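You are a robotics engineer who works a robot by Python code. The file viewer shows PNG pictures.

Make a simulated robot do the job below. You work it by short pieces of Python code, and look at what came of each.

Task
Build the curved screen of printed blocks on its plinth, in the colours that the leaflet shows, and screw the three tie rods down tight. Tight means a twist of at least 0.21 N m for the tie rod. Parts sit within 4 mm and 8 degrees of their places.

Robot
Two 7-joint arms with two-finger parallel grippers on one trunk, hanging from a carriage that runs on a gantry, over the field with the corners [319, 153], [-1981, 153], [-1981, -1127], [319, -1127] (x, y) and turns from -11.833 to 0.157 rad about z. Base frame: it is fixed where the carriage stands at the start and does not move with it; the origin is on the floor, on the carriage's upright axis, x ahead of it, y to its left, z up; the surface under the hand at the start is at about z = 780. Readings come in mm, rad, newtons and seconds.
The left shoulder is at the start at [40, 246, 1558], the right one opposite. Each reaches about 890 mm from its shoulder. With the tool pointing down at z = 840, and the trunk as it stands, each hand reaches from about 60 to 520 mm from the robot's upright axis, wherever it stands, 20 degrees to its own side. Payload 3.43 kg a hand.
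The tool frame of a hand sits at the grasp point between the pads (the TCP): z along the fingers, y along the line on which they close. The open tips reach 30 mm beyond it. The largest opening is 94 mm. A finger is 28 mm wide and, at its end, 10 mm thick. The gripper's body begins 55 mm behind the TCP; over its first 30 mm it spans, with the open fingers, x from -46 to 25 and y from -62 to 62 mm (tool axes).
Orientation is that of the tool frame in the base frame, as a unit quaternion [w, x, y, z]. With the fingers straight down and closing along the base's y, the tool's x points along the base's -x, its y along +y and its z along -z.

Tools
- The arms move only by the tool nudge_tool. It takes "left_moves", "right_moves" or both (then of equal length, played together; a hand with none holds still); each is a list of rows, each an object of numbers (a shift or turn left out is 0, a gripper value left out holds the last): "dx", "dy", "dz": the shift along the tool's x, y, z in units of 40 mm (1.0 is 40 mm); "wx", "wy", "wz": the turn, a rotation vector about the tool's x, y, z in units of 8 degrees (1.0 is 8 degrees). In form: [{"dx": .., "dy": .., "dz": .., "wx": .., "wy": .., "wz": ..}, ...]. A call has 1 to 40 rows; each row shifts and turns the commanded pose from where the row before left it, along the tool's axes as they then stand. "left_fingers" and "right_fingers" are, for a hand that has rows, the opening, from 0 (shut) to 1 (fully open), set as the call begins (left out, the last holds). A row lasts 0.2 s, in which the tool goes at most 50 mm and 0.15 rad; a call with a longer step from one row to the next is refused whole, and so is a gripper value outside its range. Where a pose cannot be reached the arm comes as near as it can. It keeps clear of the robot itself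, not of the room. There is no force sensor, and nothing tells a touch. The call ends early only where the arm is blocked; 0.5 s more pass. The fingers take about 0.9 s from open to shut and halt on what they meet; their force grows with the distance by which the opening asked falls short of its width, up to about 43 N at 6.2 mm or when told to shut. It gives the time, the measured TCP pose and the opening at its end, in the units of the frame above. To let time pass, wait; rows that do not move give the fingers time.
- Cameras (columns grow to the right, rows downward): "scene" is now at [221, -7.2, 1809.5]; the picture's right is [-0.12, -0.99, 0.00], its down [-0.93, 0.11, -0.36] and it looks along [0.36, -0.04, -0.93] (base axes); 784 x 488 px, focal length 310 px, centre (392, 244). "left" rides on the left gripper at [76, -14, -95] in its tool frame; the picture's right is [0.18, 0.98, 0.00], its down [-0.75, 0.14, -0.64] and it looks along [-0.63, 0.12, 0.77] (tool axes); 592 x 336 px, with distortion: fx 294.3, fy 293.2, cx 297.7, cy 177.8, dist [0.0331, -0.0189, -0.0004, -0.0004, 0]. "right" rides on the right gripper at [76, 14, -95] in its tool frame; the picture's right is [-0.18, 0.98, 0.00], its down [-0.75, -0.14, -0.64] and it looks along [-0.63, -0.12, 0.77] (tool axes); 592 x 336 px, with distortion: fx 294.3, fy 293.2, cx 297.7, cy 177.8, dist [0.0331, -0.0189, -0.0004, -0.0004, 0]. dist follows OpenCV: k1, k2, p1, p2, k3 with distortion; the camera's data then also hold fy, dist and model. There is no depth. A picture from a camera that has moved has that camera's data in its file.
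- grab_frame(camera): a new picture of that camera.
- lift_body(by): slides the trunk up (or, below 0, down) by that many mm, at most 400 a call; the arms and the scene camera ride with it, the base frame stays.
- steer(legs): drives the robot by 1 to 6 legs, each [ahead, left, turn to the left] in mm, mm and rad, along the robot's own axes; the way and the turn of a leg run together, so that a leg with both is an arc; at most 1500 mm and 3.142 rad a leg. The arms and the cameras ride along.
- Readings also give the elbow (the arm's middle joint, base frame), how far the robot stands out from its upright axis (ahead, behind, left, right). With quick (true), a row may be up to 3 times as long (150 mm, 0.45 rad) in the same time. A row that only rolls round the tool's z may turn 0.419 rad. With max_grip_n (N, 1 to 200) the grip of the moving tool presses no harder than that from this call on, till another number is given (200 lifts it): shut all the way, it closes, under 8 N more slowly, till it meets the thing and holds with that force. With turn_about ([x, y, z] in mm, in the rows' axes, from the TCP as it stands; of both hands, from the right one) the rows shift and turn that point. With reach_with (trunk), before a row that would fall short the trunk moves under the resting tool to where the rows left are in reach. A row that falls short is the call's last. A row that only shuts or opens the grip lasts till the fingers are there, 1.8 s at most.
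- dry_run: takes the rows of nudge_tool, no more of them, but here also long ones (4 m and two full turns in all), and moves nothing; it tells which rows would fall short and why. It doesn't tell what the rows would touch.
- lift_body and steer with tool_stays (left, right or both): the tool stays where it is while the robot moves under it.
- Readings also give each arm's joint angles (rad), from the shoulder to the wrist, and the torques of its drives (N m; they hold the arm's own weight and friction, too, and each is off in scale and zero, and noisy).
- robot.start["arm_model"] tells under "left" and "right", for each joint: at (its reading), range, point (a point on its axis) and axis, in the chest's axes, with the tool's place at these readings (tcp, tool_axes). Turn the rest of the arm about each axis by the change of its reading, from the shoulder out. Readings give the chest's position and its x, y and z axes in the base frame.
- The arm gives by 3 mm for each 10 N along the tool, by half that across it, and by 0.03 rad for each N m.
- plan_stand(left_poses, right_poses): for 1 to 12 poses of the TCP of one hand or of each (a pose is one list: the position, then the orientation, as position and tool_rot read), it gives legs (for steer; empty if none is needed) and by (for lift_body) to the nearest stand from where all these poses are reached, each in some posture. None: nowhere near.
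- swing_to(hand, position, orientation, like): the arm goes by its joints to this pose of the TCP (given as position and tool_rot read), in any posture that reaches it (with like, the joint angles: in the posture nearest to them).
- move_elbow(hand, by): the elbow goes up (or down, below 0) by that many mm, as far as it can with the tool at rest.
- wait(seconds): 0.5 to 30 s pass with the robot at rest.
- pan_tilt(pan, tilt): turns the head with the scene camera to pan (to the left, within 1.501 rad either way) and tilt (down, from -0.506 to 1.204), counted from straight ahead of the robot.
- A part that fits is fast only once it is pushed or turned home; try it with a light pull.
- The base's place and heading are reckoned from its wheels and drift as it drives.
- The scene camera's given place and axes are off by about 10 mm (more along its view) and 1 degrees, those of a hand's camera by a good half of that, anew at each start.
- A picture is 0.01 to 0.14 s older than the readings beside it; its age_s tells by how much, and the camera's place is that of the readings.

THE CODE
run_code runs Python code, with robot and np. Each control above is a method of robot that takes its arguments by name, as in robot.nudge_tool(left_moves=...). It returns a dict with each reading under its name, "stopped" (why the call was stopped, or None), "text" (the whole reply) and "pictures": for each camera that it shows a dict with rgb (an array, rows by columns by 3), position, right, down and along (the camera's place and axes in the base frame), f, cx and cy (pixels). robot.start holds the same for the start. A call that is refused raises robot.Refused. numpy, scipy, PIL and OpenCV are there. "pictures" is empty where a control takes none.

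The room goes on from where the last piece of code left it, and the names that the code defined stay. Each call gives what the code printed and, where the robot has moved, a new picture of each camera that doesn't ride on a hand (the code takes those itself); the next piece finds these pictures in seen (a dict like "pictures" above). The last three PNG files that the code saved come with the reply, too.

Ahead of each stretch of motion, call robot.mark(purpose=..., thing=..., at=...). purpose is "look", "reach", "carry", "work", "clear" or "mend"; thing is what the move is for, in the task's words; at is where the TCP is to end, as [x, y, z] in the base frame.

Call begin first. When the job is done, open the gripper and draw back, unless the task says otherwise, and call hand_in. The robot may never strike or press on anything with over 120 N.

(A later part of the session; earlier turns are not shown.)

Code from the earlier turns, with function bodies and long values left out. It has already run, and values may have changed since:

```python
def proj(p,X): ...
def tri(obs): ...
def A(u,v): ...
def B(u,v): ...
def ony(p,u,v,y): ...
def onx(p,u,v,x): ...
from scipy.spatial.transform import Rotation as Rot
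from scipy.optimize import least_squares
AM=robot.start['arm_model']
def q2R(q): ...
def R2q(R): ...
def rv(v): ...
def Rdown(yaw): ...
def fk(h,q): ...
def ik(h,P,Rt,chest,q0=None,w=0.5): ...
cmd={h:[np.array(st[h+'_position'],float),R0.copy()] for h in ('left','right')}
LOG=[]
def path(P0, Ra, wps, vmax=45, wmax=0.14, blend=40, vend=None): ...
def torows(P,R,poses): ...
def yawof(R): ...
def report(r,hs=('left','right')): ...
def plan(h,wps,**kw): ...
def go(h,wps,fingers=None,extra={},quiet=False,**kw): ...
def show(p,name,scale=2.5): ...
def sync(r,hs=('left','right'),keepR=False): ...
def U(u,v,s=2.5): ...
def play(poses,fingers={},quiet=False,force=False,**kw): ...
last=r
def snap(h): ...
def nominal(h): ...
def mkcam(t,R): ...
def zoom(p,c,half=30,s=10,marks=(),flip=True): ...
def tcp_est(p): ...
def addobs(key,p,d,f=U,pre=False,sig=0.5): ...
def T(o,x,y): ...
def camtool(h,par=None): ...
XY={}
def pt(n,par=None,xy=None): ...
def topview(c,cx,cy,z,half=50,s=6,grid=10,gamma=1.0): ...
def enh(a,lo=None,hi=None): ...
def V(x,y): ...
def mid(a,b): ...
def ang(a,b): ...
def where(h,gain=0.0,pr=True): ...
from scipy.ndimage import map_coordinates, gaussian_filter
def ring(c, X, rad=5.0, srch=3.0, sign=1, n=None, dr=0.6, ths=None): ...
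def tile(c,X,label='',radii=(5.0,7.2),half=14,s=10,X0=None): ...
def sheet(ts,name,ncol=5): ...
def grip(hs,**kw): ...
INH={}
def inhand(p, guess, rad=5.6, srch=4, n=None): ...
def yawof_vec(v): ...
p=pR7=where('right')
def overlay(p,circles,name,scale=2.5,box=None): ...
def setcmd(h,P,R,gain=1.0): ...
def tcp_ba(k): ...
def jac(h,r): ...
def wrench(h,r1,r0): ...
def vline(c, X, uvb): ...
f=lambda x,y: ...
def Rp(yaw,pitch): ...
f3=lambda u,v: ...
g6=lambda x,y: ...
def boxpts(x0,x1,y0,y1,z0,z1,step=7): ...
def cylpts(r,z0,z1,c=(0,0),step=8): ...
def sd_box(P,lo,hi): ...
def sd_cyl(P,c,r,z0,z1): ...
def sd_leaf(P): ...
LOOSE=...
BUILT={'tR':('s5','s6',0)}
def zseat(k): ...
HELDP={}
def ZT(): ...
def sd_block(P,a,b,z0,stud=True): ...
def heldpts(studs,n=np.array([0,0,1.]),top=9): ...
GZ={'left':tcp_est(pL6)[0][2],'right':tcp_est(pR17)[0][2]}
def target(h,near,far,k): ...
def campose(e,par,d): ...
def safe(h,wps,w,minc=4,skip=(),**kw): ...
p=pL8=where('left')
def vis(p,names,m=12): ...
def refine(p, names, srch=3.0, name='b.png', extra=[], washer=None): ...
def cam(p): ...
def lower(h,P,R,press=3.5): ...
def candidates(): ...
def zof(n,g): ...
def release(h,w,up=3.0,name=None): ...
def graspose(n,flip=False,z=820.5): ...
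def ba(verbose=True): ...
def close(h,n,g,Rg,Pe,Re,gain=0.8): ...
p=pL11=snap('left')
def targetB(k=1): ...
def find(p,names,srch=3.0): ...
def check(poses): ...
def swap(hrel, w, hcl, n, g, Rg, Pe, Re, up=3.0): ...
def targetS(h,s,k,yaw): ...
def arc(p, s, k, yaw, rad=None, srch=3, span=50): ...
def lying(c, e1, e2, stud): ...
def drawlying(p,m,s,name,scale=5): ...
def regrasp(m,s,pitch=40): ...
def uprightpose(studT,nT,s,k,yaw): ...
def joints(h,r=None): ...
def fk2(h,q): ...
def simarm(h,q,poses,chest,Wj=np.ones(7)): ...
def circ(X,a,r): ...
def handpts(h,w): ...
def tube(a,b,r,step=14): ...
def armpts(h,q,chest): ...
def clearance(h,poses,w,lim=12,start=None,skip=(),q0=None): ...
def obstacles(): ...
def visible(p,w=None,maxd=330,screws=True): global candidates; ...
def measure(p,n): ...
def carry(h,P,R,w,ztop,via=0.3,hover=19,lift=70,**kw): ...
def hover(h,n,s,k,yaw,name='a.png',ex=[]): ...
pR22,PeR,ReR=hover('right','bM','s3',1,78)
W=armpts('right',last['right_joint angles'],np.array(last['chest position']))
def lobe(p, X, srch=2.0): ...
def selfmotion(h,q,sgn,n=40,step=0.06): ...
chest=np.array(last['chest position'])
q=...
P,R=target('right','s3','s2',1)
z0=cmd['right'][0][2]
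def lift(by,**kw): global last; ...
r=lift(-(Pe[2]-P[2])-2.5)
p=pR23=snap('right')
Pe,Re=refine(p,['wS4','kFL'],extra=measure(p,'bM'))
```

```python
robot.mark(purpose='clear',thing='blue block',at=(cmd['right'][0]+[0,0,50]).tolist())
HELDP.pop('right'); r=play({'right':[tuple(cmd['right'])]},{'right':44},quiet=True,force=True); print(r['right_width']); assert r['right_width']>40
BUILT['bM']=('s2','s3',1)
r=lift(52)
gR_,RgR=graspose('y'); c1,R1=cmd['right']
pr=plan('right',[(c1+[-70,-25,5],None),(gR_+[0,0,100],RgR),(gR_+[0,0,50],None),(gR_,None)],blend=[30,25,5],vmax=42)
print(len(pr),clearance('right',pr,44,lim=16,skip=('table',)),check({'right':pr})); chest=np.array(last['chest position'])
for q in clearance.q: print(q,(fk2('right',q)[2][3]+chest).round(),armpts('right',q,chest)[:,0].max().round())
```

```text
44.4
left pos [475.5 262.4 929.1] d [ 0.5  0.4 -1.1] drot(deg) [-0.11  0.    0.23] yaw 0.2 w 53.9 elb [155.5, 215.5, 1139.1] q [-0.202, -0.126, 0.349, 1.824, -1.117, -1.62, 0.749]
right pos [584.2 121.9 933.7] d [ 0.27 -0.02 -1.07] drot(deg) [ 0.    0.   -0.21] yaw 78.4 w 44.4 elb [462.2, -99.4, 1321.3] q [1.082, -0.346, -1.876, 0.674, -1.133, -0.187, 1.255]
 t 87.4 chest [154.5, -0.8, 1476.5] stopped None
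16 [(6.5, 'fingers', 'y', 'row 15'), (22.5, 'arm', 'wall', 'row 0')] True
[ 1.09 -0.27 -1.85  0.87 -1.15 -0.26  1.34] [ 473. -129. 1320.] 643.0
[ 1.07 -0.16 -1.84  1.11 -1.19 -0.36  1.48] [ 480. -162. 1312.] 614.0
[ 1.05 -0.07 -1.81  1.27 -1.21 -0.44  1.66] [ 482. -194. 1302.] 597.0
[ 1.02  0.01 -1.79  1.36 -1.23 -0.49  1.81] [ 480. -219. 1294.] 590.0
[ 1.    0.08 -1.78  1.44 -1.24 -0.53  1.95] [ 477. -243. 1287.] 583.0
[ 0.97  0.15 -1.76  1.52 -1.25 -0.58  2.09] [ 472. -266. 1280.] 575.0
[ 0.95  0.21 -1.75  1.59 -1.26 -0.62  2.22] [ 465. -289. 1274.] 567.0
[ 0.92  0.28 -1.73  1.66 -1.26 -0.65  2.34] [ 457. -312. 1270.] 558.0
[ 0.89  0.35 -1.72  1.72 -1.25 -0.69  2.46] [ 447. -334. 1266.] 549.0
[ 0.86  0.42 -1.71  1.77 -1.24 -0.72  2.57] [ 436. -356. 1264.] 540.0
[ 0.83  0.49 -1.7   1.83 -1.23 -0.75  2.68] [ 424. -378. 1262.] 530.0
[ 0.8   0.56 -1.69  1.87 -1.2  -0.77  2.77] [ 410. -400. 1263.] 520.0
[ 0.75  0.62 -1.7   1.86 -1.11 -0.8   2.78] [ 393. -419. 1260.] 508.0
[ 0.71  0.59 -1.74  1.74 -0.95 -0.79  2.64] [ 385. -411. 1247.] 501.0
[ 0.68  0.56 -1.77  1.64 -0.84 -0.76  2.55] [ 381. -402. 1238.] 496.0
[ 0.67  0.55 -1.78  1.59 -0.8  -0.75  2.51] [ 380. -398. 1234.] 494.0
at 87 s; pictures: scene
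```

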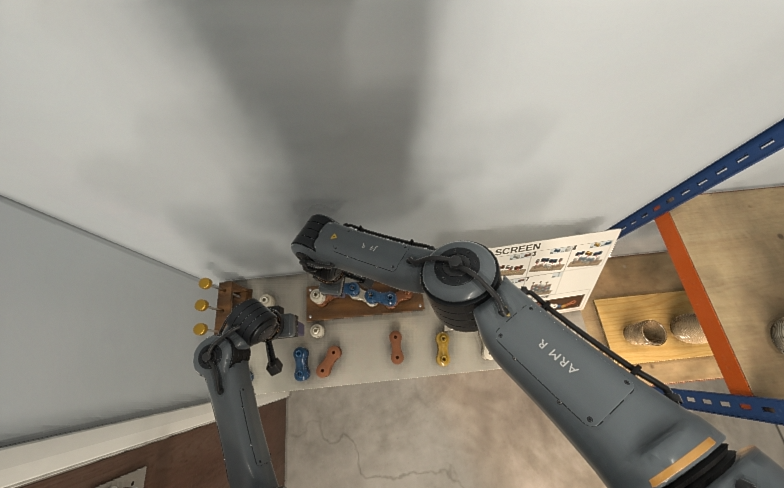

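```python
pr=safe('right',[(c1+[-70,-25,5],None),(gR_+[0,0,100],RgR)],44,blend=[30],vmax=42)
gs=np.r_[XY['wS4'],816.5]; Rs=Rdown(0); cl=cmd['left']
pl=[tuple(cl)]*5+safe('left',[(gs+[0,0,65],Rs),(gs,None)],54,blend=25,vmax=25); print(clearance.q[-1],len(pl),len(pr))
robot.mark(purpose='reach',thing='white single and yellow block',at=gs.tolist())
r=play({'left':pl,'right':pr})
chest=np.array(last['chest position'])
for sgn in (1,-1):
    for q in selfmotion('right',last['right_joint angles'],sgn,80)[::6]:
        print(sgn,q,(fk2('right',q)[2][3]+chest).round(),'max x %.0f'%armpts('right',q,chest)[:,0].max())
pL24=snap('left'); PeL,ReL=refine(pL24,visible(pL24),name='a.png'); show(pL24,'c.png',1.5)
```

```text
right clearance []
left clearance [(6.4, 'fingers', 'table', 'row 6'), (9.3, 'fingers', 'wS4', 'row 4')]
[-0.12  0.29 -0.29  1.46 -0.68 -1.18  0.98] 12 14
left pos [483.9 214.2 816.9] d [ 1.71 -0.19  0.4 ] drot(deg) [0.   0.   0.23] yaw 0.2 w 53.9 elb [190.5, 329.0, 1147.1] q [-0.11, 0.279, -0.286, 1.449, -0.663, -1.182, 0.951]
right pos [ 395.9 -134.7  918.2] d [-2.25  2.41 -2.3 ] drot(deg) [-0.01 -0.11 -0.23] yaw -7.3 w 44.4 elb [393.9, -419.3, 1261.2] q [0.757, 0.628, -1.676, 1.906, -1.162, -0.805, 2.841]
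 t 90.7 chest [154.0, 0.8, 1478.3] stopped None
1 [ 0.72  0.63 -1.63  1.9  -1.18 -0.82  2.82] [ 386. -420. 1259.] max x 507
1 [ 0.53  0.64 -1.38  1.89 -1.29 -0.91  2.73] [ 346. -422. 1230.] max x 506
1 [ 0.34  0.6  -1.13  1.87 -1.39 -1.01  2.63] [ 305. -414. 1204.] max x 503
-1 [ 0.79  0.62 -1.72  1.91 -1.14 -0.79  2.86] [ 399. -418. 1269.] max x 507
-1 [ 0.98  0.57 -1.96  1.92 -1.03 -0.71  2.96] [ 437. -403. 1300.] max x 513
refined [483.74 214.39 816.06] shift [-0.32 -0.44 -0.17 -0.25  0.04  0.01] res {'bLMf': 0.15, 'wS4': 0.4, 'kFL': 0.45} vs cmd [ 1.56  0.01 -0.44]
at 91 s; pictures: scene, a.png, c.png
```

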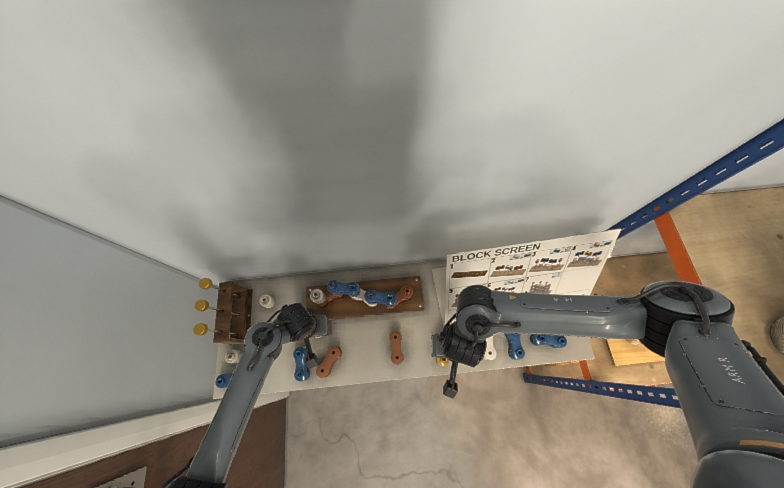

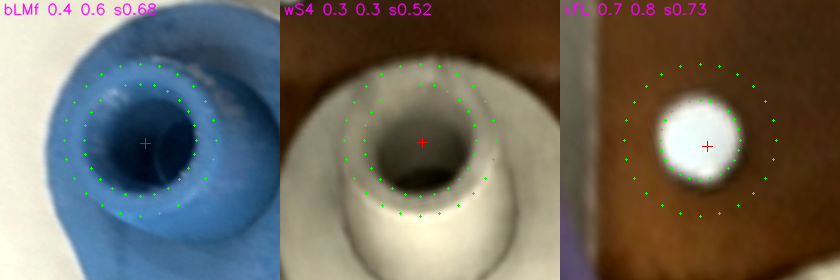

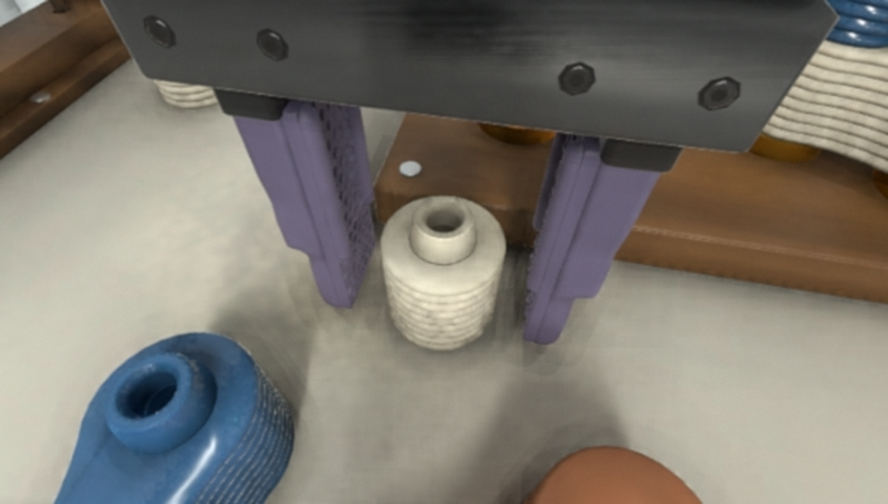

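```python
for z in (880,862,821):
    q0=simarm('right',last['right_joint angles'],[(np.r_[gR_[:2],zz],RgR) for zz in np.linspace(918,z,5)],chest)[-1]
    qs=selfmotion('right',q0,1,110)
    print(z,len(qs),'min q5 %.2f'%min(q[4] for q in qs))
    if z==862:
        for q in qs[::7]: print('  ',q,(fk2('right',q)[2][3]+chest).round(),'leaf %.0f'%sd_leaf(armpts('right',q,chest)).min())
```

```text
880 97 min q5 -1.18
862 89 min q5 -1.05
   [ 0.67  0.6  -1.69  1.73 -0.95 -0.8   2.6 ] [ 375. -412. 1244.] leaf 100
   [ 0.45  0.62 -1.4   1.72 -1.01 -0.91  2.43] [ 328. -417. 1217.] leaf 100
   [ 0.24  0.59 -1.11  1.71 -1.05 -1.02  2.25] [ 278. -411. 1193.] leaf 105
   [ 0.04  0.52 -0.85  1.72 -1.04 -1.14  2.02] [ 228. -394. 1174.] leaf 114
   [-0.12  0.43 -0.64  1.73 -0.94 -1.24  1.75] [ 182. -371. 1162.] leaf 121
   [-0.24  0.35 -0.51  1.76 -0.74 -1.3   1.44] [ 145. -348. 1158.] leaf 121
   [-0.32  0.29 -0.46  1.78 -0.49 -1.34  1.13] [ 118. -329. 1157.] leaf 120
   [-0.37  0.24 -0.44  1.8  -0.21 -1.36  0.83] [ 101. -312. 1158.] leaf 122
   [-0.4   0.18 -0.45  1.8   0.08 -1.36  0.53] [  89. -294. 1158.] leaf 127
   [-0.42  0.12 -0.46  1.79  0.37 -1.35  0.23] [  83. -272. 1158.] leaf 137
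   [-0.42  0.03 -0.44  1.77  0.64 -1.32 -0.08] [  81. -244. 1157.] leaf 139
   [-0.42 -0.09 -0.38  1.74  0.87 -1.27 -0.4 ] [  82. -205. 1160.] leaf 129
   [-0.42 -0.26 -0.26  1.72  1.01 -1.17 -0.71] [  87. -152. 1169.] leaf 122
821 78 min q5 -0.84
at 91 s; pictures: none, as the robot has not moved
```

```python
p=snap('right'); v=visible(p); print(v); PeR,ReR=refine(p,v,name=None); setcmd('right',PeR,ReR,0.8)
setcmd('left',PeL,ReL,0.8)
r=play({'right':plan('right',[(np.r_[gR_[:2],868],RgR)],vmax=30),'left':[(gs,Rs)]},{'left':0},max_grip_n=20)
r=robot.move_elbow(hand='right',by=-95); last=r; report(r)
p=pL25=snap('left'); LOOSE.pop('wS4'); GZ['left']=0.6*tcp_est(p)[0][2]+0.4*gs[2]; sheet(measure(p,'wS4'),'b.png')
```

```text
['cMf', 'yf', 'yn', 'cWn', 'cWf', 'bRf']
refined [ 397.2  -134.62  919.03] shift [ 0.51 -0.54  0.5   0.28 -0.25  0.39] res {'cMf': 0.15, 'yf': 0.25, 'yn': 0.5, 'cWn': 0.25, 'cWf': 0.45, 'bRf': 0.3} vs cmd [-0.95  2.49 -1.47]
right pos [ 398.2 -135.   868.9] d [0.05 2.11 0.9 ] drot(deg) [-0.01 -0.11 -0.23] yaw -7.3 w 44.4 elb [386.2, -412.8, 1245.8] q [0.716, 0.6, -1.733, 1.758, -0.96, -0.792, 2.656]
left pos [482.6 214.4 816.6] d [0.41 0.01 0.1 ] drot(deg) [-0.11 -0.11 -0.11] yaw -0.1 w 35.9 elb [185.4, 329.9, 1146.4] q [-0.115, 0.279, -0.284, 1.461, -0.668, -1.187, 0.951]
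 t 92.1 chest [153.7, -0.5, 1477.0] stopped None
left pos [482.7 214.3 816.6] d [ 0.51 -0.09  0.1 ] drot(deg) [-0.11 -0.11 -0.11] yaw -0.1 w 35.7 elb [185.4, 329.9, 1146.4] q [-0.117, 0.279, -0.284, 1.461, -0.668, -1.189, 0.951]
right pos [ 398.3 -134.9  869.2] d [0.15 2.21 1.2 ] drot(deg) [0.12 0.11 0.  ] yaw -7.1 w 44.4 elb [181.8, -367.2, 1159.2] q [-0.126, 0.419, -0.611, 1.751, -1.004, -1.26, 1.791]
 t 94.2 chest [153.8, -0.6, 1476.9] stopped None
 in hand [[0.5, -0.3, -8.5]] L 0.0
at 94 s; pictures: scene, b.png
```

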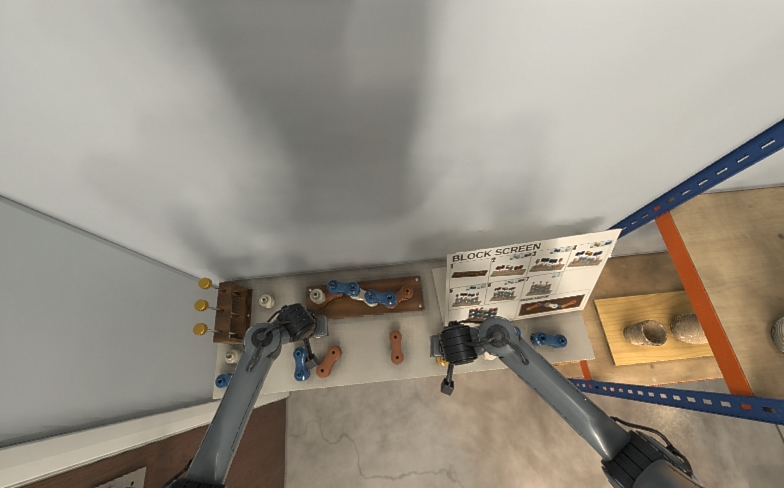

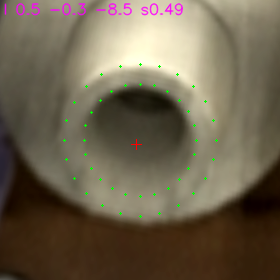

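```python
LOOSE['wS4']=('wS4','wS4'); HELDP.pop('left')
p=snap('right'); PeR,ReR=refine(p,visible(p),name=None); setcmd('right',PeR,ReR,0.8)
robot.mark(purpose='reach',thing='white single, firmer grip; yellow block',at=gs.tolist())
pr=safe('right',[(gR_,RgR)],44,vmax=22); print(clearance.q[-1])
r=play({'right':pr,'left':[(gs,Rs)]},{'left':46},quiet=True,max_grip_n=30); assert r['left_width']>42
Rs2=Rdown(-22); pl=[(gs,Rdown(-11)),(gs,Rs2)]; print(clearance('left',pl,46,skip=('table',)))
r=play({'left':pl},quiet=True)
p=snap('right'); PeR,ReR=refine(p,visible(p),name=None); setcmd('right',PeR,ReR,0.8)
r=play({'left':[(gs,Rs2)],'right':[(gR_,RgR)]},{'left':0,'right':0},max_grip_n=25)
pL26=snap('left'); pR24=snap('right')
LOOSE.pop('wS4'); LOOSE.pop('y'); GZ['left']=0.6*tcp_est(pL26)[0][2]+0.4*gs[2]; GZ['right']=0.6*tcp_est(pR24)[0][2]+0.4*gR_[2]
sheet(measure(pL26,'wS4')+measure(pR24,'y'),'b.png')
```

```text
refined [ 397.61 -135.95  868.52] shift [-0.01 -0.33 -0.5   0.47 -0.03 -0.01] res {'cMf': 0.1, 'yf': 0.2, 'yn': 0.3, 'cWn': 0.25, 'cWf': 0.25, 'bRf': 0.4} vs cmd [-0.54  1.17  0.52]
right clearance [(6.5, 'fingers', 'y', 'row 3'), (10.4, 'fingers', 'table', 'row 3')]
[-0.03  0.47 -0.81  1.6  -0.73 -1.12  1.68]
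[(5.3, 'fingers', 'wS4', 'row 1'), (5.5, 'fingers', 'plinth', 'row 1')]
refined [ 399.49 -137.6   821.57] shift [ 0.41  0.41 -0.85 -0.25  0.21  0.03] res {'yf': 0.85, 'yn': 0.3, 'cWf': 0.15} vs cmd [ 1.34 -0.49  1.07]
left pos [481.9 214.9 816.4] d [-0.29  0.51 -0.1 ] drot(deg) [ 0.09 -0.13 -0.37] yaw -22.4 w 33.1 elb [201.8, 356.0, 1156.1] q [-0.052, 0.367, -0.403, 1.443, -0.785, -1.122, 0.785]
right pos [ 397.9 -136.6  822.2] d [-0.25  0.51  1.7 ] drot(deg) [0. 0. 0.] yaw -7.1 w 24.7 elb [205.3, -381.9, 1165.0] q [-0.038, 0.475, -0.806, 1.606, -0.723, -1.121, 1.672]
 t 97.2 chest [153.8, 0.6, 1477.9] stopped None
 in hand [[0.5, 0.2, -8.7]] L 0.0
 in hand [[26.0, -0.3, -4.1], [-28.0, -0.3, -4.1]] L 54.8
at 97 s; pictures: scene, b.png
```

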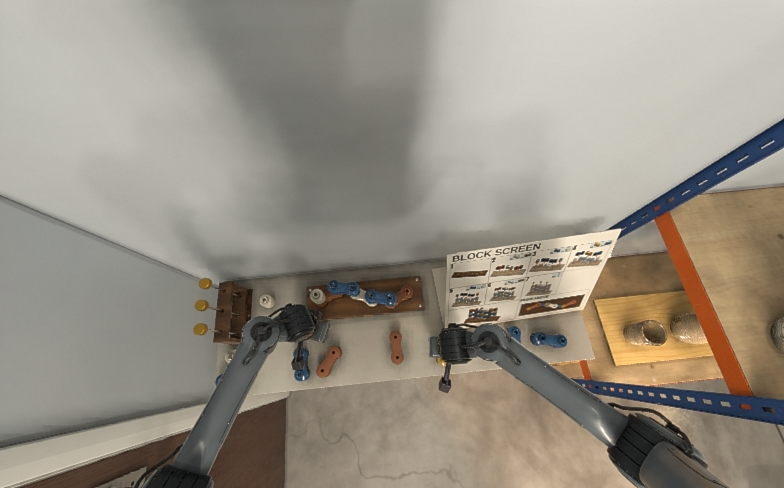

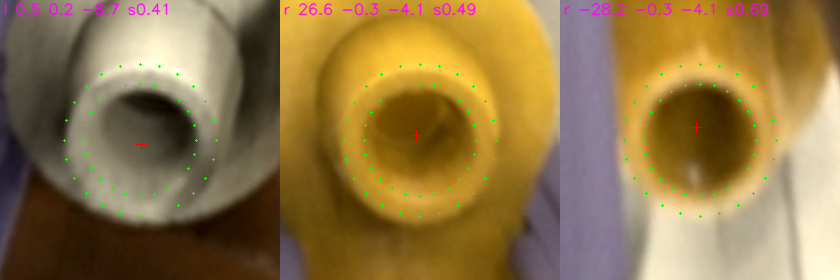

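```python
def margins(h,qs):
    rg=np.array(AM[h]['range']); Q=np.array(qs); return np.minimum(Q-rg[:,0],rg[:,1]-Q).min(0)
for yaw in (-50,-66):
    P,R=targetS('left','s6',1,yaw)
    ps=carry('left',P,R,33,P[2]+68,via=0.25,minc=0); print(len(ps),clearance.q[-1],margins('left',clearance.q),check({'left':ps}))
    print(clearance('left',[(P,R)],50,lim=20,start=(P+[0,0,10],R),q0=clearance.q[-1],skip=('tR',)))
```

```text
left clearance [(7.9, 'fingers', 'plinth', 'row 0')]
12 [ 0.45 -0.1  -0.77  1.02 -1.   -1.28  0.85] [1.04 0.19 1.8  0.83 0.01 0.23 2.06] True
[(18.5, 'held', 'bB', 'row 0'), (19.1, 'fingers', 'bB', 'row 0')]
left clearance [(7.9, 'fingers', 'plinth', 'row 0')]
12 [ 0.46 -0.09 -0.78  1.01 -1.02 -1.27  0.6 ] [1.04 0.19 1.78 0.83 0.01 0.23 2.1 ] True
[(18.5, 'held', 'bB', 'row 0')]
at 97 s; pictures: scene
```

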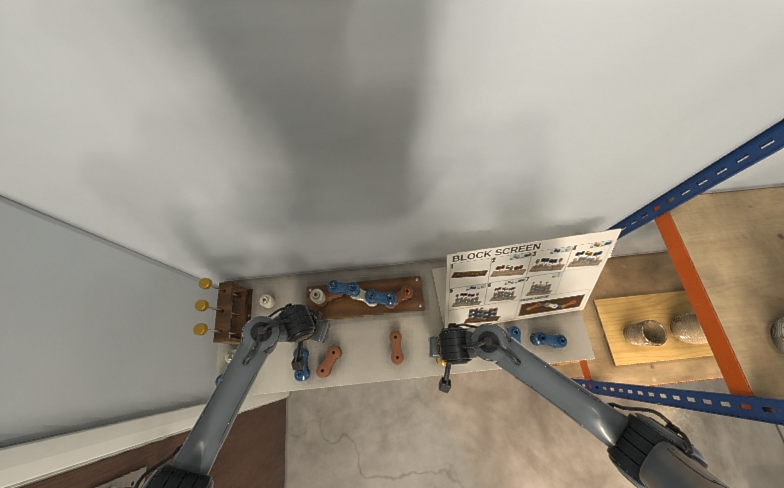

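```python
from scipy.spatial import cKDTree
def allpts(h,P,R,q,w):
    L=list(handpts(h,w).values())+([HELDP[h]] if h in HELDP else [])
    return np.vstack([np.vstack(L)@R.T+P,armpts(h,q,np.array(last['chest position']))])
def mutual(poses):
    n=max(len(p) for p in poses.values()); chest=np.array(last['chest position']); S={}
    for h in ('left','right'):
        p=list(poses.get(h,[tuple(cmd[h])])); p+= [p[-1]]*(n-len(p)); qs=simarm(h,last[h+'_joint angles'],p,chest)
        S[h]=[allpts(h,P,R,q,60) for (P,R),q in zip(p,qs)]
    d=[cKDTree(a).query(b)[0].min() for a,b in zip(S['left'],S['right'])]; return round(min(d),1),int(np.argmin(d))
def safe(h,wps,w,minc=4,skip=(),jm=0.12,**kw):
    ps=plan(h,wps,**kw); cl=clearance(h,ps,w,skip=skip); m=margins(h,clearance.q); print(h,len(ps),'rows; clearance',cl[:4],'end q',clearance.q[-1],'margin %.2f j%d'%(m.min(),m.argmin()+1))
    if cl and cl[0][0]<minc: raise RuntimeError('too close; nothing moved')
    if m.min()<jm: raise RuntimeError('near a joint limit; nothing moved')
    return ps
P,R=targetS('left','s6',1,-55); c0=cmd['left'][0]
ps=safe('left',[(c0+[0,0,66],None),((487,40,884),Rdown(-30)),((500,-45,898),Rdown(-45)),(P+[0,0,24],R),(P+[0,0,19],None)],33,skip=('table',),blend=[22,40,30,3],vmax=42,jm=0); print(margins('left',clearance.q),mutual({'left':ps}),check({'left':ps}))
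```

```text
left 11 rows; clearance [(-1.9, 'fingers', 'bB', 'row 8'), (7.9, 'fingers', 'plinth', 'row 0'), (8.2, 'held', 'bB', 'row 8')] end q [ 0.42 -0.1  -0.73  1.04 -0.94 -1.32  0.67] margin 0.30 j2
Traceback (most recent call last):
  File "code79", line 18, in <module>
    ps=safe('left',[(c0+[0,0,66],None),((487,40,884),Rdown(-30)),((500,-45,898),Rdown(-45)),(P+[0,0,24],R),(P+[0,0,19],None)],33,skip=('table',),blend=[22,40,30,3],vmax=42,jm=0); print(margins('left',clearance.q),mutual({'left':ps}),check({'left':ps}))
  File "code79", line 14, in safe
    if cl and cl[0][0]<minc: raise RuntimeError('too close; nothing moved')
                             ^^^^^^^^^^^^^^^^^^^^^^^^^^^^^^^^^^^^^^^^^^^^^^
RuntimeError: too close; nothing moved
at 97 s; pictures: none, as the robot has not moved
```

```python
ps=safe('left',[(c0+[0,0,66],None),((485,60,886),Rdown(-30)),((520,-50,935),Rdown(-45)),(P+[0,0,54],R),(P+[0,0,19],None)],33,skip=('table',),blend=[22,40,25,15],vmax=42,minc=7); mu=mutual({'left':ps}); print(mu); assert mu[0]>25
robot.mark(purpose='carry',thing='white single to stud 6, second course',at=P.tolist())
r=play({'left':ps})
pL27,PeL,ReL=hover('left','wS4','s6',1,-55)
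```

```text
left 12 rows; clearance [(-1.6, 'fingers', 'bB', 'row 7'), (0.8, 'held', 'bB', 'row 7'), (7.9, 'fingers', 'plinth', 'row 0')] end q [ 0.41 -0.11 -0.73  1.04 -0.93 -1.33  0.66] margin 0.26 j2
Traceback (most recent call last):
  File "code80", line 2, in <module>
    ps=safe('left',[(c0+[0,0,66],None),((485,60,886),Rdown(-30)),((520,-50,935),Rdown(-45)),(P+[0,0,54],R),(P+[0,0,19],None)],33,skip=('table',),blend=[22,40,25,15],vmax=42,minc=7); mu=mutual({'left':ps}); print(mu); assert mu[0]>25
  File "code79", line 14, in safe
    if cl and cl[0][0]<minc: raise RuntimeError('too close; nothing moved')
                             ^^^^^^^^^^^^^^^^^^^^^^^^^^^^^^^^^^^^^^^^^^^^^^
RuntimeError: too close; nothing moved
at 97 s; pictures: none, as the robot has not moved
```

```python
for w2,w3 in [((480,30,890),(490,-48,925)),((480,60,900),(495,-40,935)),((480,90,905),(505,-20,940))]:
    wps=[(c0+[0,0,66],None),(w2,Rdown(-30)),(w3,Rdown(-45)),(P+[0,0,56],R),(P+[0,0,19],None)]
    ps=plan('left',wps,blend=[22,40,25,15],vmax=42); print(len(ps),clearance('left',ps,33,skip=('table','plinth'),lim=16),margins('left',clearance.q),mutual({'left':ps}))
```

```text
12 [(9.5, 'fingers', 'bB', 'row 7'), (13.5, 'held', 'tR', 'row 11')] [1.04 0.26 1.84 0.88 0.35 0.46 2.04] (np.float64(30.5), 8)
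12 [(13.2, 'fingers', 'bB', 'row 8'), (13.5, 'held', 'tR', 'row 11')] [1.04 0.25 1.83 0.88 0.34 0.42 2.05] (np.float64(36.8), 8)
11 [(11.5, 'held', 'bB', 'row 7'), (13.5, 'held', 'tR', 'row 10'), (14.8, 'fingers', 'bB', 'row 7')] [1.03 0.26 1.83 0.87 0.31 0.39 2.07] (np.float64(50.5), 7)
at 97 s; pictures: none, as the robot has not moved
```

```python
ps=safe('left',[(c0+[0,0,66],None),((480,70,903),Rdown(-30)),((497,-33,939),Rdown(-45)),(P+[0,0,57],R),(P+[0,0,19],None)],33,skip=('table','plinth'),blend=[22,40,25,15],vmax=40,minc=9)
robot.mark(purpose='carry',thing='white single to stud 6, second course',at=P.tolist())
r=play({'left':ps})
pL27,PeL,ReL=hover('left','wS4','s6',1,-55)
```

```text
left 12 rows; clearance [] end q [ 0.42 -0.1  -0.73  1.04 -0.94 -1.32  0.69] margin 0.25 j2
left pos [562.3 -53.2 900.2] d [-0.85  0.73  0.17] drot(deg) [ 0.05  0.1  -0.18] yaw -55.2 w 33.1 elb [350.7, 189.0, 1183.2] q [0.415, -0.103, -0.733, 1.04, -0.942, -1.319, 0.679]
 t 100.1 chest [153.9, 0.6, 1478.3] stopped None
 in hand [[-0.2, -0.1, -8.7]] L 0.0
refined [561.95 -53.71 900.17] shift [-0.31 -0.1   0.06 -0.08  0.01  0.03] res {'s5_2': 0.05, 'kFR': 0.05} vs cmd [-1.21  0.22  0.15]
 rim offset [-0.5  0.9] 0.24
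at 100 s; pictures: scene, b.png, a.png
```

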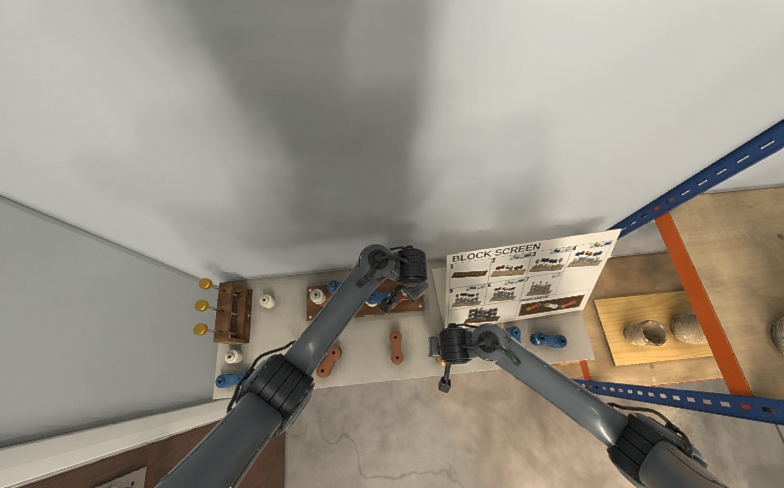

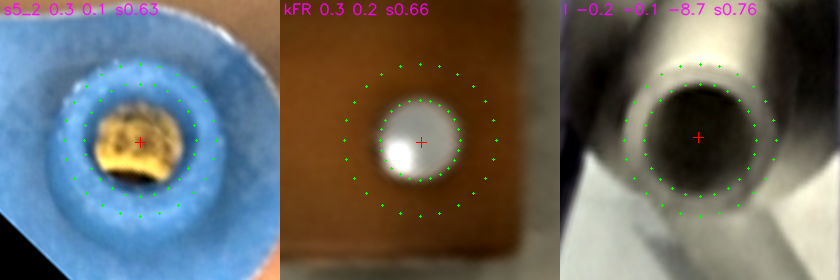

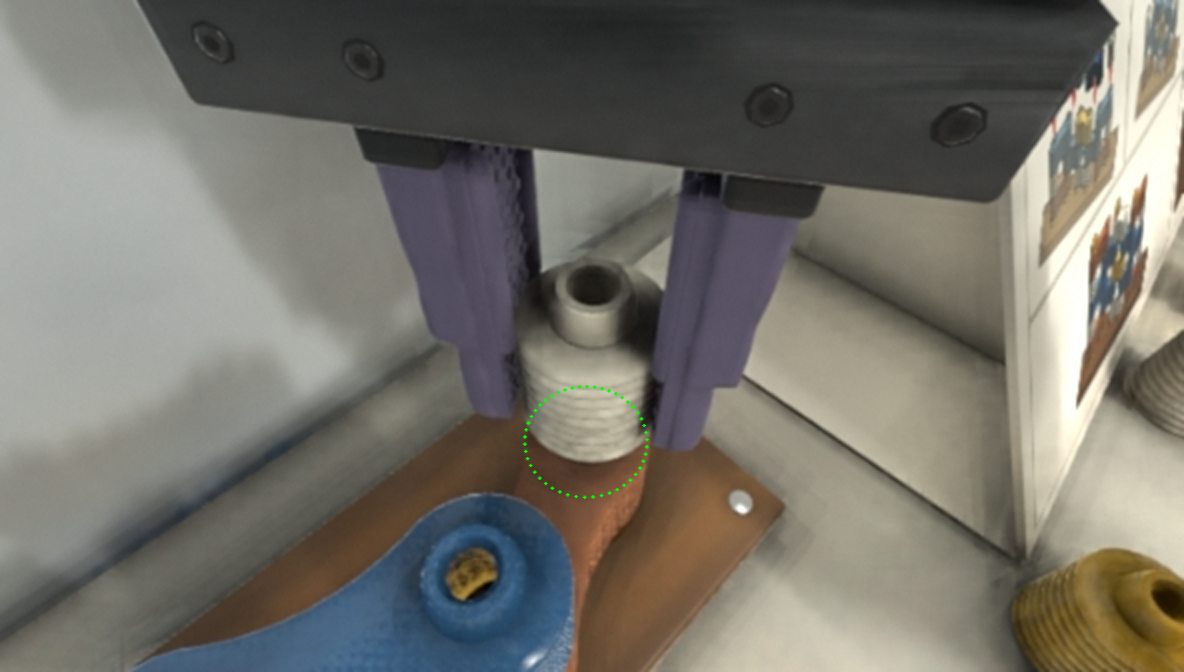

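```python
def seat(h,P,R,Pe,Re,n,built,w=46,gain=0.9,tol=1.8):
    p=lower(h,P,R); dz=tcp_est(p)[0][2]-P[2]
    oi,_=inhand(p,INH[h],rad=4.8 if n[0]=='c' else 5.6); slip=(oi-INH[h])[-1]; print(' moved in hand',slip)
    if abs(dz)>tol or np.abs(slip).max()>1.5: show(p,'c.png',2); raise RuntimeError('not seated?')
    robot.mark(purpose='clear',thing='block just set',at=(P+[0,0,50]).tolist())
    release(h,w); BUILT[n]=built; return p
setcmd('left',PeL,ReL,0.9); P,R=targetS('left','s6',1,-55)
p=seat('left',P,R,PeL,ReL,'wS4',('s6','s6',1),w=50)
g,Rg=graspose('bLM'); c0=cmd['left'][0]
pl=safe('left',[(c0+[0,0,62],None),((480,40,940),Rdown(-30)),(g+[0,0,75],Rg),(g,None)],50,skip=('table',),blend=[20,40,25],vmax=42)
c1=cmd['right'][0]
for near,far in (('s4','s3'),('s3','s4')):
    P,R=target('right',near,far,2)
    ps=plan('right',[(c1+[0,0,75],None),((470,-50,945),Rot.from_matrix(np.array([R,cmd['right'][1]])).mean().as_matrix()),(P+[0,0,40],R),(P+[0,0,19],None)],blend=[25,40,15],vmax=42)
    print(near,yawof(R),len(ps),clearance('right',ps,26,lim=16,skip=('table',)),clearance.q[-1],margins('right',clearance.q))
```

```text
left seat: est-target [ 1.19 -0.74  0.93]
 moved in hand [-0.1 -0.   0. ]
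left open 49.8
left 14 rows; clearance [(2.5, 'fingers', 'cL', 'row 13'), (7.2, 'fingers', 'wS4', 'row 0'), (9.2, 'fingers', 'bLM', 'row 13')] end q [-0.37  0.4  -0.22  1.66 -0.67 -1.1   1.04] margin 0.26 j2
Traceback (most recent call last):
  File "code83", line 11, in <module>
    pl=safe('left',[(c0+[0,0,62],None),((480,40,940),Rdown(-30)),(g+[0,0,75],Rg),(g,None)],50,skip=('table',),blend=[20,40,25],vmax=42)
  File "code79", line 14, in safe
    if cl and cl[0][0]<minc: raise RuntimeError('too close; nothing moved')
                             ^^^^^^^^^^^^^^^^^^^^^^^^^^^^^^^^^^^^^^^^^^^^^^
RuntimeError: too close; nothing moved
at 102 s; pictures: scene
```

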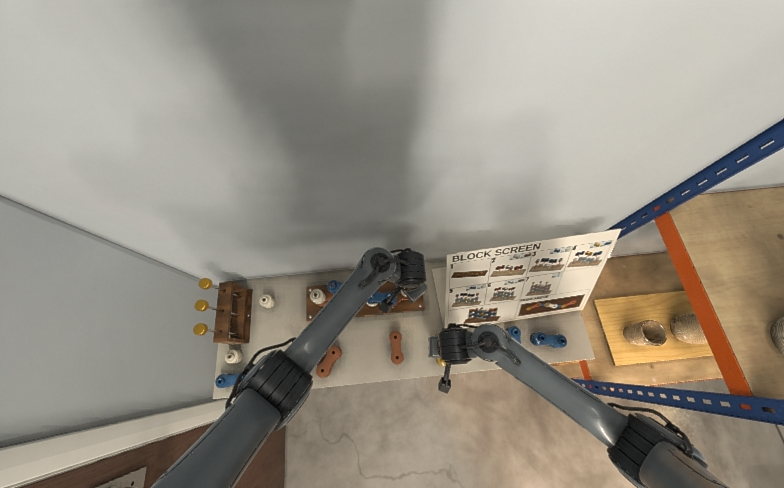

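```python
pl=safe('left',[(c0+[0,0,62],None),((480,40,940),Rdown(-30)),(g+[0,0,75],Rg),(g,None)],44,skip=('table',),blend=[20,40,25],vmax=42)
c1=cmd['right'][0]; opts={}
for near,far in (('s4','s3'),('s3','s4')):
    P,R=target('right',near,far,2); y0=yawof(cmd['right'][1]); y1=yawof(R)
    ps=plan('right',[(c1+[0,0,75],None),((465,-55,945),Rdown(y0+0.45*(y1-y0))),(P+[0,0,42],R),(P+[0,0,19],None)],blend=[25,40,15],vmax=42); opts[near]=ps
    print(near,yawof(R),len(ps),clearance('right',ps,26,lim=16,skip=('table',)),clearance.q[-1],margins('right',clearance.q))
    qq=simarm('right',clearance.q[-1],[(P+[0,0,-3],R)],np.array(last['chest position']))[-1]; print('  at seat',qq)
```

```text
left 14 rows; clearance [(4.2, 'fingers', 'wS4', 'row 0'), (5.1, 'fingers', 'cL', 'row 13'), (6.5, 'fingers', 'bLM', 'row 13')] end q [-0.37  0.4  -0.22  1.66 -0.67 -1.1   1.04] margin 0.26 j2
s4 61.73199215082772 12 [(11.3, 'held', 'leaflet', 'row 0'), (13.5, 'held', 'bB', 'row 11'), (13.5, 'held', 'bM', 'row 11')] [ 0.48 -0.16 -0.7   1.03 -1.23 -1.37  0.83] [0.99 0.18 1.83 0.73 0.   0.23 1.19]
  at seat [ 0.5  -0.14 -0.79  0.99 -1.11 -1.28  0.77]
s3 -118.26800784917228 18 [(11.2, 'held', 'leaflet', 'row 0'), (13.5, 'held', 'bB', 'row 17'), (13.5, 'held', 'bM', 'row 17')] [ 0.24 -0.18 -0.65  1.26 -0.27 -1.56  3.  ] [0.93 0.21 1.83 0.71 0.25 0.33 0.  ]
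  at seat [ 0.26 -0.18 -0.66  1.19 -0.25 -1.5   3.  ]
at 102 s; pictures: none, as the robot has not moved
```

```python
chest=np.array(last['chest position'])
for q in selfmotion('right',last['right_joint angles'],1,70)[::4]: print(q,(fk2('right',q)[2][3]+chest).round(1))
def natural(h,P,R,q5=0.0,q0=None):
    rg=np.array(AM[h]['range']); q0=np.array([0.0,0.1,-0.4,1.6,q5,-1.5,0.]) if q0 is None else np.array(q0,float)
    def f(q):
        p,Rc,_=fk(h,q); return np.r_[p+chest-P,200*Rot.from_matrix(Rc@R.T).as_rotvec(),50*(q[4]-q5)]
    s=least_squares(f,np.clip(q0,rg[:,0]+.01,rg[:,1]-.01),bounds=(rg[:,0],rg[:,1])); return s.x,round(np.linalg.norm(s.fun),1)
for near,far,k in (('s4','s3',2),('s5','s6',2),('s4','s5',3),('s5','s4',3),('s4','s3',4),('s5','s6',4)):
    P,R=target('right',near,far,k)
    for q5 in (-0.8,0,0.6): print(near,far,k,q5,*natural('right',P+[0,0,20],R,q5))
```

```text
[-0.06  0.46 -0.78  1.61 -0.7  -1.13  1.63] [ 198.6 -378.2 1165.2]
[-0.14  0.42 -0.68  1.62 -0.61 -1.17  1.46] [ 175.2 -365.3 1160.6]
[-0.2   0.37 -0.61  1.63 -0.5  -1.21  1.28] [ 154.8 -351.4 1157.7]
[-0.26  0.32 -0.55  1.64 -0.38 -1.23  1.1 ] [ 137.4 -337.  1156. ]
[-0.3   0.27 -0.51  1.65 -0.24 -1.24  0.92] [ 122.9 -322.1 1155.1]
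[-0.34  0.22 -0.48  1.65 -0.1  -1.25  0.74] [ 111.  -306.6 1154.6]
[-0.36  0.17 -0.45  1.65  0.05 -1.25  0.56] [ 101.7 -290.  1154.5]
[-0.38  0.11 -0.42  1.65  0.19 -1.25  0.38] [  94.5 -272.  1154.8]
[-0.4   0.05 -0.39  1.64  0.33 -1.24  0.2 ] [  89.4 -252.2 1155.4]
[-0.41 -0.02 -0.36  1.63  0.46 -1.22  0.01] [  86.4 -230.1 1156.8]
[-0.42 -0.09 -0.31  1.62  0.58 -1.19 -0.17] [  85.5 -205.4 1159.3]
[-0.42 -0.18 -0.25  1.61  0.68 -1.14 -0.36] [  87.1 -177.8 1163.5]
[-0.42 -0.28 -0.17  1.6   0.76 -1.09 -0.53] [  91.7 -147.8 1170. ]
[-0.41 -0.39 -0.07  1.59  0.81 -1.03 -0.71] [  99.9 -116.5 1179.1]
s4 s3 2 -0.8 [ 0.31 -0.18 -0.59  1.18 -0.8  -1.53  0.34] 0.0
s4 s3 2 0 [ 0.22 -0.19 -0.69  1.28 -0.   -1.57 -0.37] 0.0
s4 s3 2 0.6 [ 0.23 -0.24 -0.76  1.23  0.6  -1.55 -0.88] 0.0
s5 s6 2 -0.8 [ 0.1  -0.09 -0.37  1.48 -0.8  -1.63  2.33] 0.0
s5 s6 2 0 [ 0.06 -0.04 -0.55  1.55  0.   -1.63  1.7 ] 0.0
s5 s6 2 0.6 [ 0.1  -0.04 -0.68  1.51  0.6  -1.63  1.23] 0.0
s4 s5 3 -0.8 [ 0.12 -0.18 -0.42  1.5  -0.77 -1.73  3.  ] 1.5
s4 s5 3 0 [ 0.12 -0.09 -0.65  1.56  0.   -1.71  2.44] 0.0
s4 s5 3 0.6 [ 0.18 -0.07 -0.81  1.52  0.6  -1.72  2.01] 0.0
s5 s4 3 -0.8 [ 0.12 -0.18 -0.42  1.5  -0.8  -1.73 -0.12] 0.0
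s5 s4 3 0 [ 0.12 -0.09 -0.65  1.57 -0.   -1.71 -0.7 ] 0.0
s5 s4 3 0.6 [ 0.18 -0.06 -0.81  1.53  0.6  -1.72 -1.13] 0.0
s4 s3 4 -0.8 [ 0.22 -0.29 -0.44  1.4  -0.8  -1.8   0.21] 0.0
s4 s3 4 0 [ 0.22 -0.19 -0.69  1.48  0.   -1.77 -0.37] 0.0
s4 s3 4 0.6 [ 0.29 -0.16 -0.86  1.44  0.6  -1.78 -0.8 ] 0.0
s5 s6 4 -0.8 [ 0.04 -0.23 -0.25  1.68 -0.8  -1.87  2.19] 0.0
s5 s6 4 0 [ 0.07 -0.05 -0.55  1.73  0.   -1.82  1.7 ] 0.0
s5 s6 4 0.6 [ 0.18  0.05 -0.77  1.7   0.6  -1.85  1.33] 0.0
at 102 s; pictures: none, as the robot has not moved
```

```python
robot.mark(purpose='carry',thing='yellow block to studs 3 and 4, third course',at=target('right','s4','s3',2)[0].tolist())
r=robot.move_elbow(hand='right',by=-40); last=r; report(r,['right']); print([l for l in r['text'].split('\n') if 'elbow' in l.lower()])
P,R=target('right','s4','s3',2); y0=yawof(cmd['right'][1]); y1=yawof(R)
ps=plan('right',[(c1+[0,0,75],None),((465,-45,940),Rdown(y0+0.4*(y1-y0))),(P+[0,0,42],R),(P+[0,0,19],None)],blend=[25,40,15],vmax=42)
print(len(ps),clearance('right',ps,26,lim=16,skip=('table',)),clearance.q[-1],margins('right',clearance.q))
```

```text
right pos [ 398.  -136.8  822.1] d [-0.15  0.31  1.6 ] drot(deg) [-0.11  0.01  0.  ] yaw -7.1 w 24.3 elb [180.4, -371.4, 1161.4] q [-0.126, 0.424, -0.696, 1.616, -0.628, -1.169, 1.485]
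 t 102.6 chest [154.8, -0.2, 1478.7] stopped None
['left_elbow: [355.3, 194.2, 1184.3]', 'right_elbow: [180.4, -371.4, 1161.4]']
12 [(11.3, 'held', 'leaflet', 'row 0'), (13.5, 'held', 'bB', 'row 11'), (13.5, 'held', 'bM', 'row 11')] [ 0.45 -0.17 -0.66  1.06 -1.17 -1.41  0.76] [0.9  0.19 1.91 0.7  0.16 0.3  1.47]
at 103 s; pictures: scene
```

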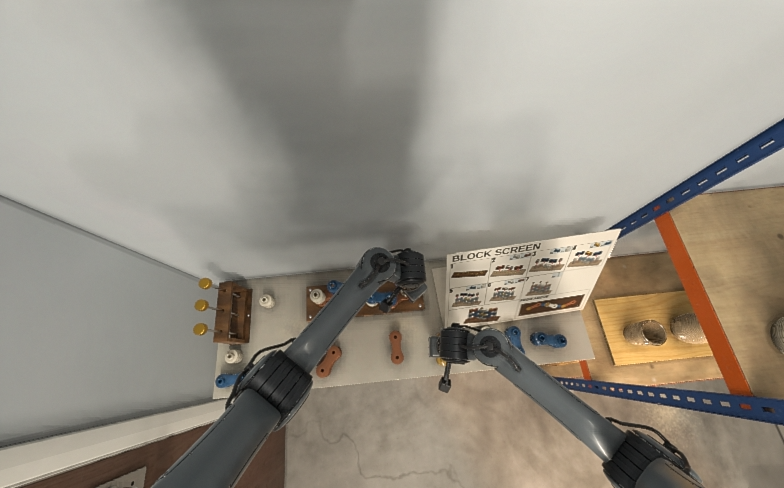

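```python
def stagger(first,pa,second,pb,need=45):
    for d in range(0,len(pa)+1):
        q=[tuple(cmd[second])]*d+list(pb); mu=mutual({first:pa,second:q})
        if mu[0]>=need or (mu[1]<=max(d-1,0) and mu[0]>20): print('delay',d,'gap',mu); 
        if mu[0]>=need: return q
    raise RuntimeError('arms too close %s'%(mu,))
def stagger(first,pa,second,pb,need=45):
    base=mutual({first:[tuple(cmd[first])]})[0]; need=min(need,base-3)
    for d in range(0,len(pa)+1):
        q=[tuple(cmd[second])]*d+list(pb); mu=mutual({first:pa,second:q})
        if mu[0]>=need: print('delay',d,'gap',mu); return q
    raise RuntimeError('arms too close %s'%(mu,))
pr=stagger('left',pl,'right',ps)
robot.mark(purpose='carry',thing='yellow block to studs 3 and 4, third course; left reaches for a blue block',at=P.tolist())
r=play({'left':pl,'right':pr},{'left':44}); print(r['stands out'])
pL28=snap('left'); PeL,ReL=refine(pL28,visible(pL28),name='c.png')
pR25,PeR,ReR=hover('right','y','s4',2,62)
```

```text
delay 3 gap (np.float64(66.4), 2)
left pos [400.1 262.3 820.1] d [ 2.22  1.96 -0.4 ] drot(deg) [-0.11 -0.12  0.05] yaw 3.8 w 44.1 elb [111.0, 372.2, 1172.9] q [-0.361, 0.401, -0.216, 1.653, -0.679, -1.101, 1.044]
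right pos [565.6  68.8 939.2] d [ 0.81 -2.74 -1.42] drot(deg) [ 0.12 -0.2   0.02] yaw 61.8 w 24.3 elb [486.8, -183.5, 1315.1] q [1.087, -0.094, -1.799, 1.063, -1.173, -0.337, 1.642]
 t 107.4 chest [154.9, -0.2, 1478.7] stopped None
[497.0, 116.0, 444.0, 309.0]
refined [398.35 260.2  820.45] shift [-1.03 -0.91 -0.35 -0.1   0.29 -0.77] res {'bLMf': 0.95, 'bLMn': 0.85, 'cLf': 0.35, 'cLn': 0.15} vs cmd [ 0.47 -0.14 -0.05]
 in hand [[26.7, 0.6, -4.1], [-27.3, -0.2, -4.1]] L 56.0
refined [564.6   68.99 939.53] shift [-1.45 -0.32 -0.19 -0.13  0.16  0.24] res {'cLf': 0.0, 'kFL': 0.2} vs cmd [-0.19 -2.55 -1.09]
 rim offset [3.5 0. ] 0.63
at 107 s; pictures: scene, c.png, b.png, a.png
```

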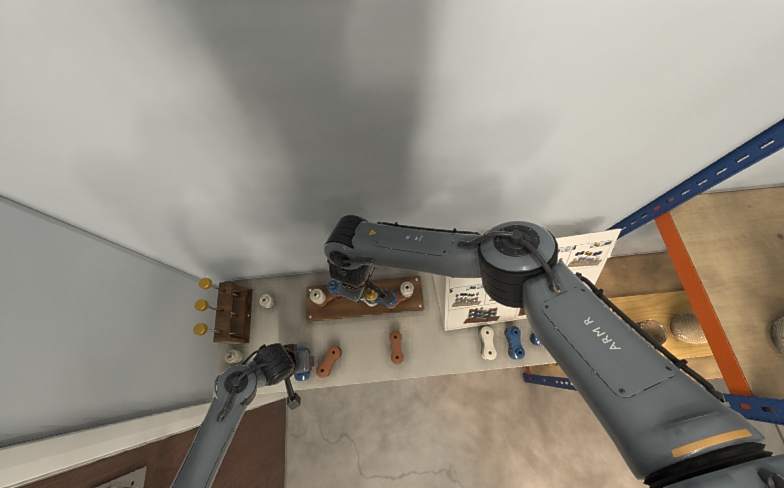

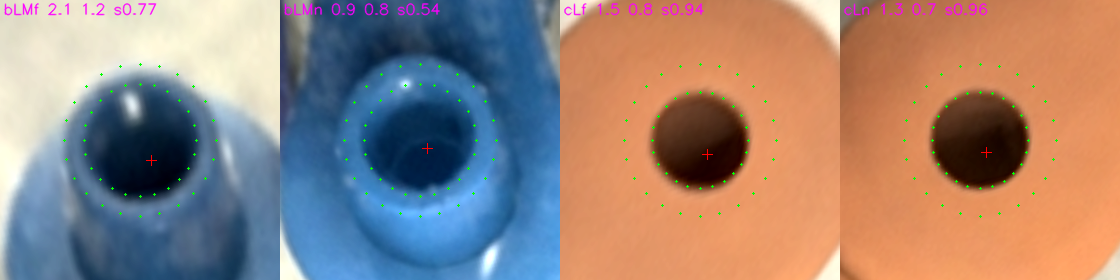

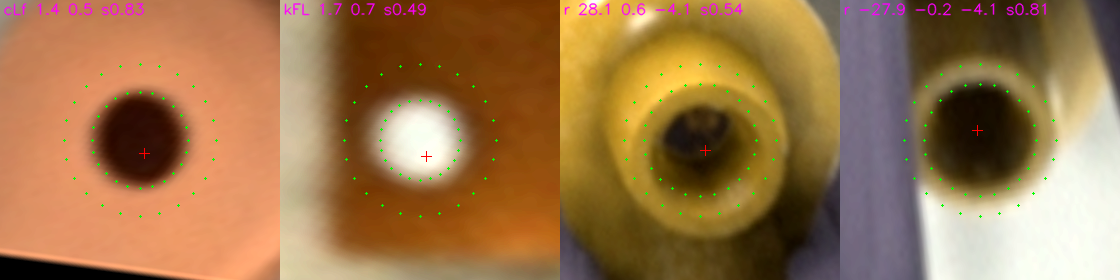

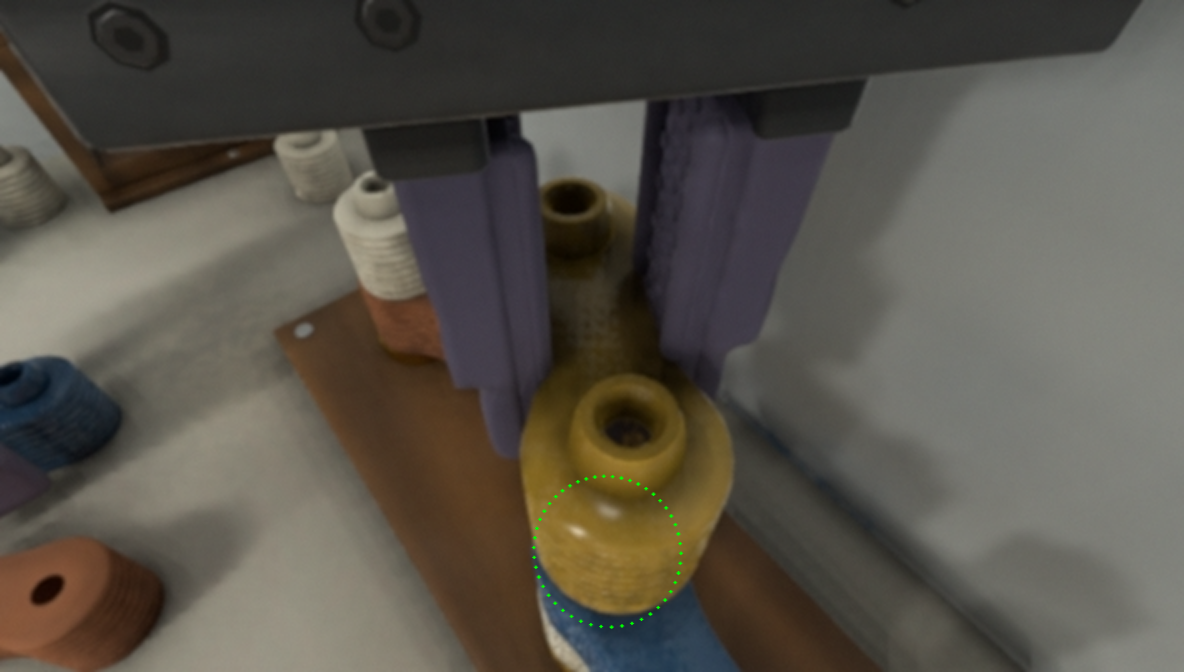

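```python
INH['right']=np.array([[26.3,0.0,-4.1],[-27.7,-0.2,-4.1]]); setcmd('right',PeR,ReR,0.9)
P,R=target('right','s4','s3',2); chest=np.array(last['chest position'])
qs=simarm('right',last['right_joint angles'],[(P+[0,0,d],R) for d in (12,6,1,-3.5)],chest); print([armpts('right',q,chest)[:,0].max().round() for q in qs],margins('right',qs))
p=lower('right',P,R); dz=tcp_est(p)[0][2]-P[2]; oi,_=inhand(p,INH['right']); print(oi[1]-INH['right'][1],last['stands out']); assert abs(dz)<1.8
robot.mark(purpose='clear',thing='yellow block; left grips blue block',at=(P+[0,0,50]).tolist())
p=swap('right',44,'left','bLM',g,Rg,PeL,ReL); BUILT['y']=('s3','s4',2); sheet(measure(p,'bLM'),'b.png')
gR_,RgR=graspose('bR'); c1,R1=cmd['right']
pr=plan('right',[(c1+[0,0,52],None),(c1+[-90,-50,55],None),((400,-230,950),Rdown(15)),(gR_+[0,0,70],RgR),(gR_,None)],blend=[15,40,40,22],vmax=42)
print(len(pr),clearance('right',pr,44,lim=16,skip=('table',)))
for q in clearance.q: print(q)
```

```text
[np.float64(651.0), np.float64(650.0), np.float64(650.0), np.float64(650.0)] [1.89 0.27 0.74 0.94 0.3  1.68 1.38]
right seat: est-target [ 1.76  2.13 -0.06]
[-0.1 -0.   0. ] [498.0, 116.0, 446.0, 311.0]
right open 43.4 | left gripped bLM width 25.8 z 821.2
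 in hand [[26.4, 0.2, -4.2], [-27.6, 0.4, -4.2]] L 55.4
16 [(6.1, 'fingers', 'y', 'row 1'), (6.5, 'fingers', 'bR', 'row 15'), (13.1, 'fingers', 'bRR', 'row 15'), (14.7, 'arm', 'wall', 'row 0')]
[ 1.09 -0.1  -1.79  1.06 -1.19 -0.34  1.64]
[ 1.12 -0.04 -1.75  1.24 -1.27 -0.37  1.75]
[ 1.1   0.05 -1.76  1.43 -1.29 -0.44  1.85]
[ 1.08  0.13 -1.77  1.59 -1.31 -0.5   1.96]
[ 1.05  0.24 -1.77  1.72 -1.31 -0.55  2.08]
[ 1.03  0.36 -1.78  1.82 -1.3  -0.59  2.18]
[ 1.    0.48 -1.78  1.9  -1.27 -0.63  2.25]
[ 0.98  0.61 -1.79  1.97 -1.22 -0.66  2.3 ]
[ 0.95  0.74 -1.79  2.02 -1.15 -0.69  2.32]
[ 0.92  0.87 -1.8   2.06 -1.06 -0.7   2.31]
[ 0.88  0.99 -1.81  2.05 -0.94 -0.68  2.24]
[ 0.84  1.07 -1.82  1.99 -0.81 -0.64  2.17]
[ 0.81  1.12 -1.83  1.92 -0.7  -0.58  2.13]
[ 0.75  1.09 -1.85  1.79 -0.59 -0.53  2.08]
[ 0.71  1.02 -1.86  1.69 -0.53 -0.5   2.05]
[ 0.7   0.99 -1.87  1.64 -0.51 -0.49  2.04]
at 110 s; pictures: scene, b.png
```

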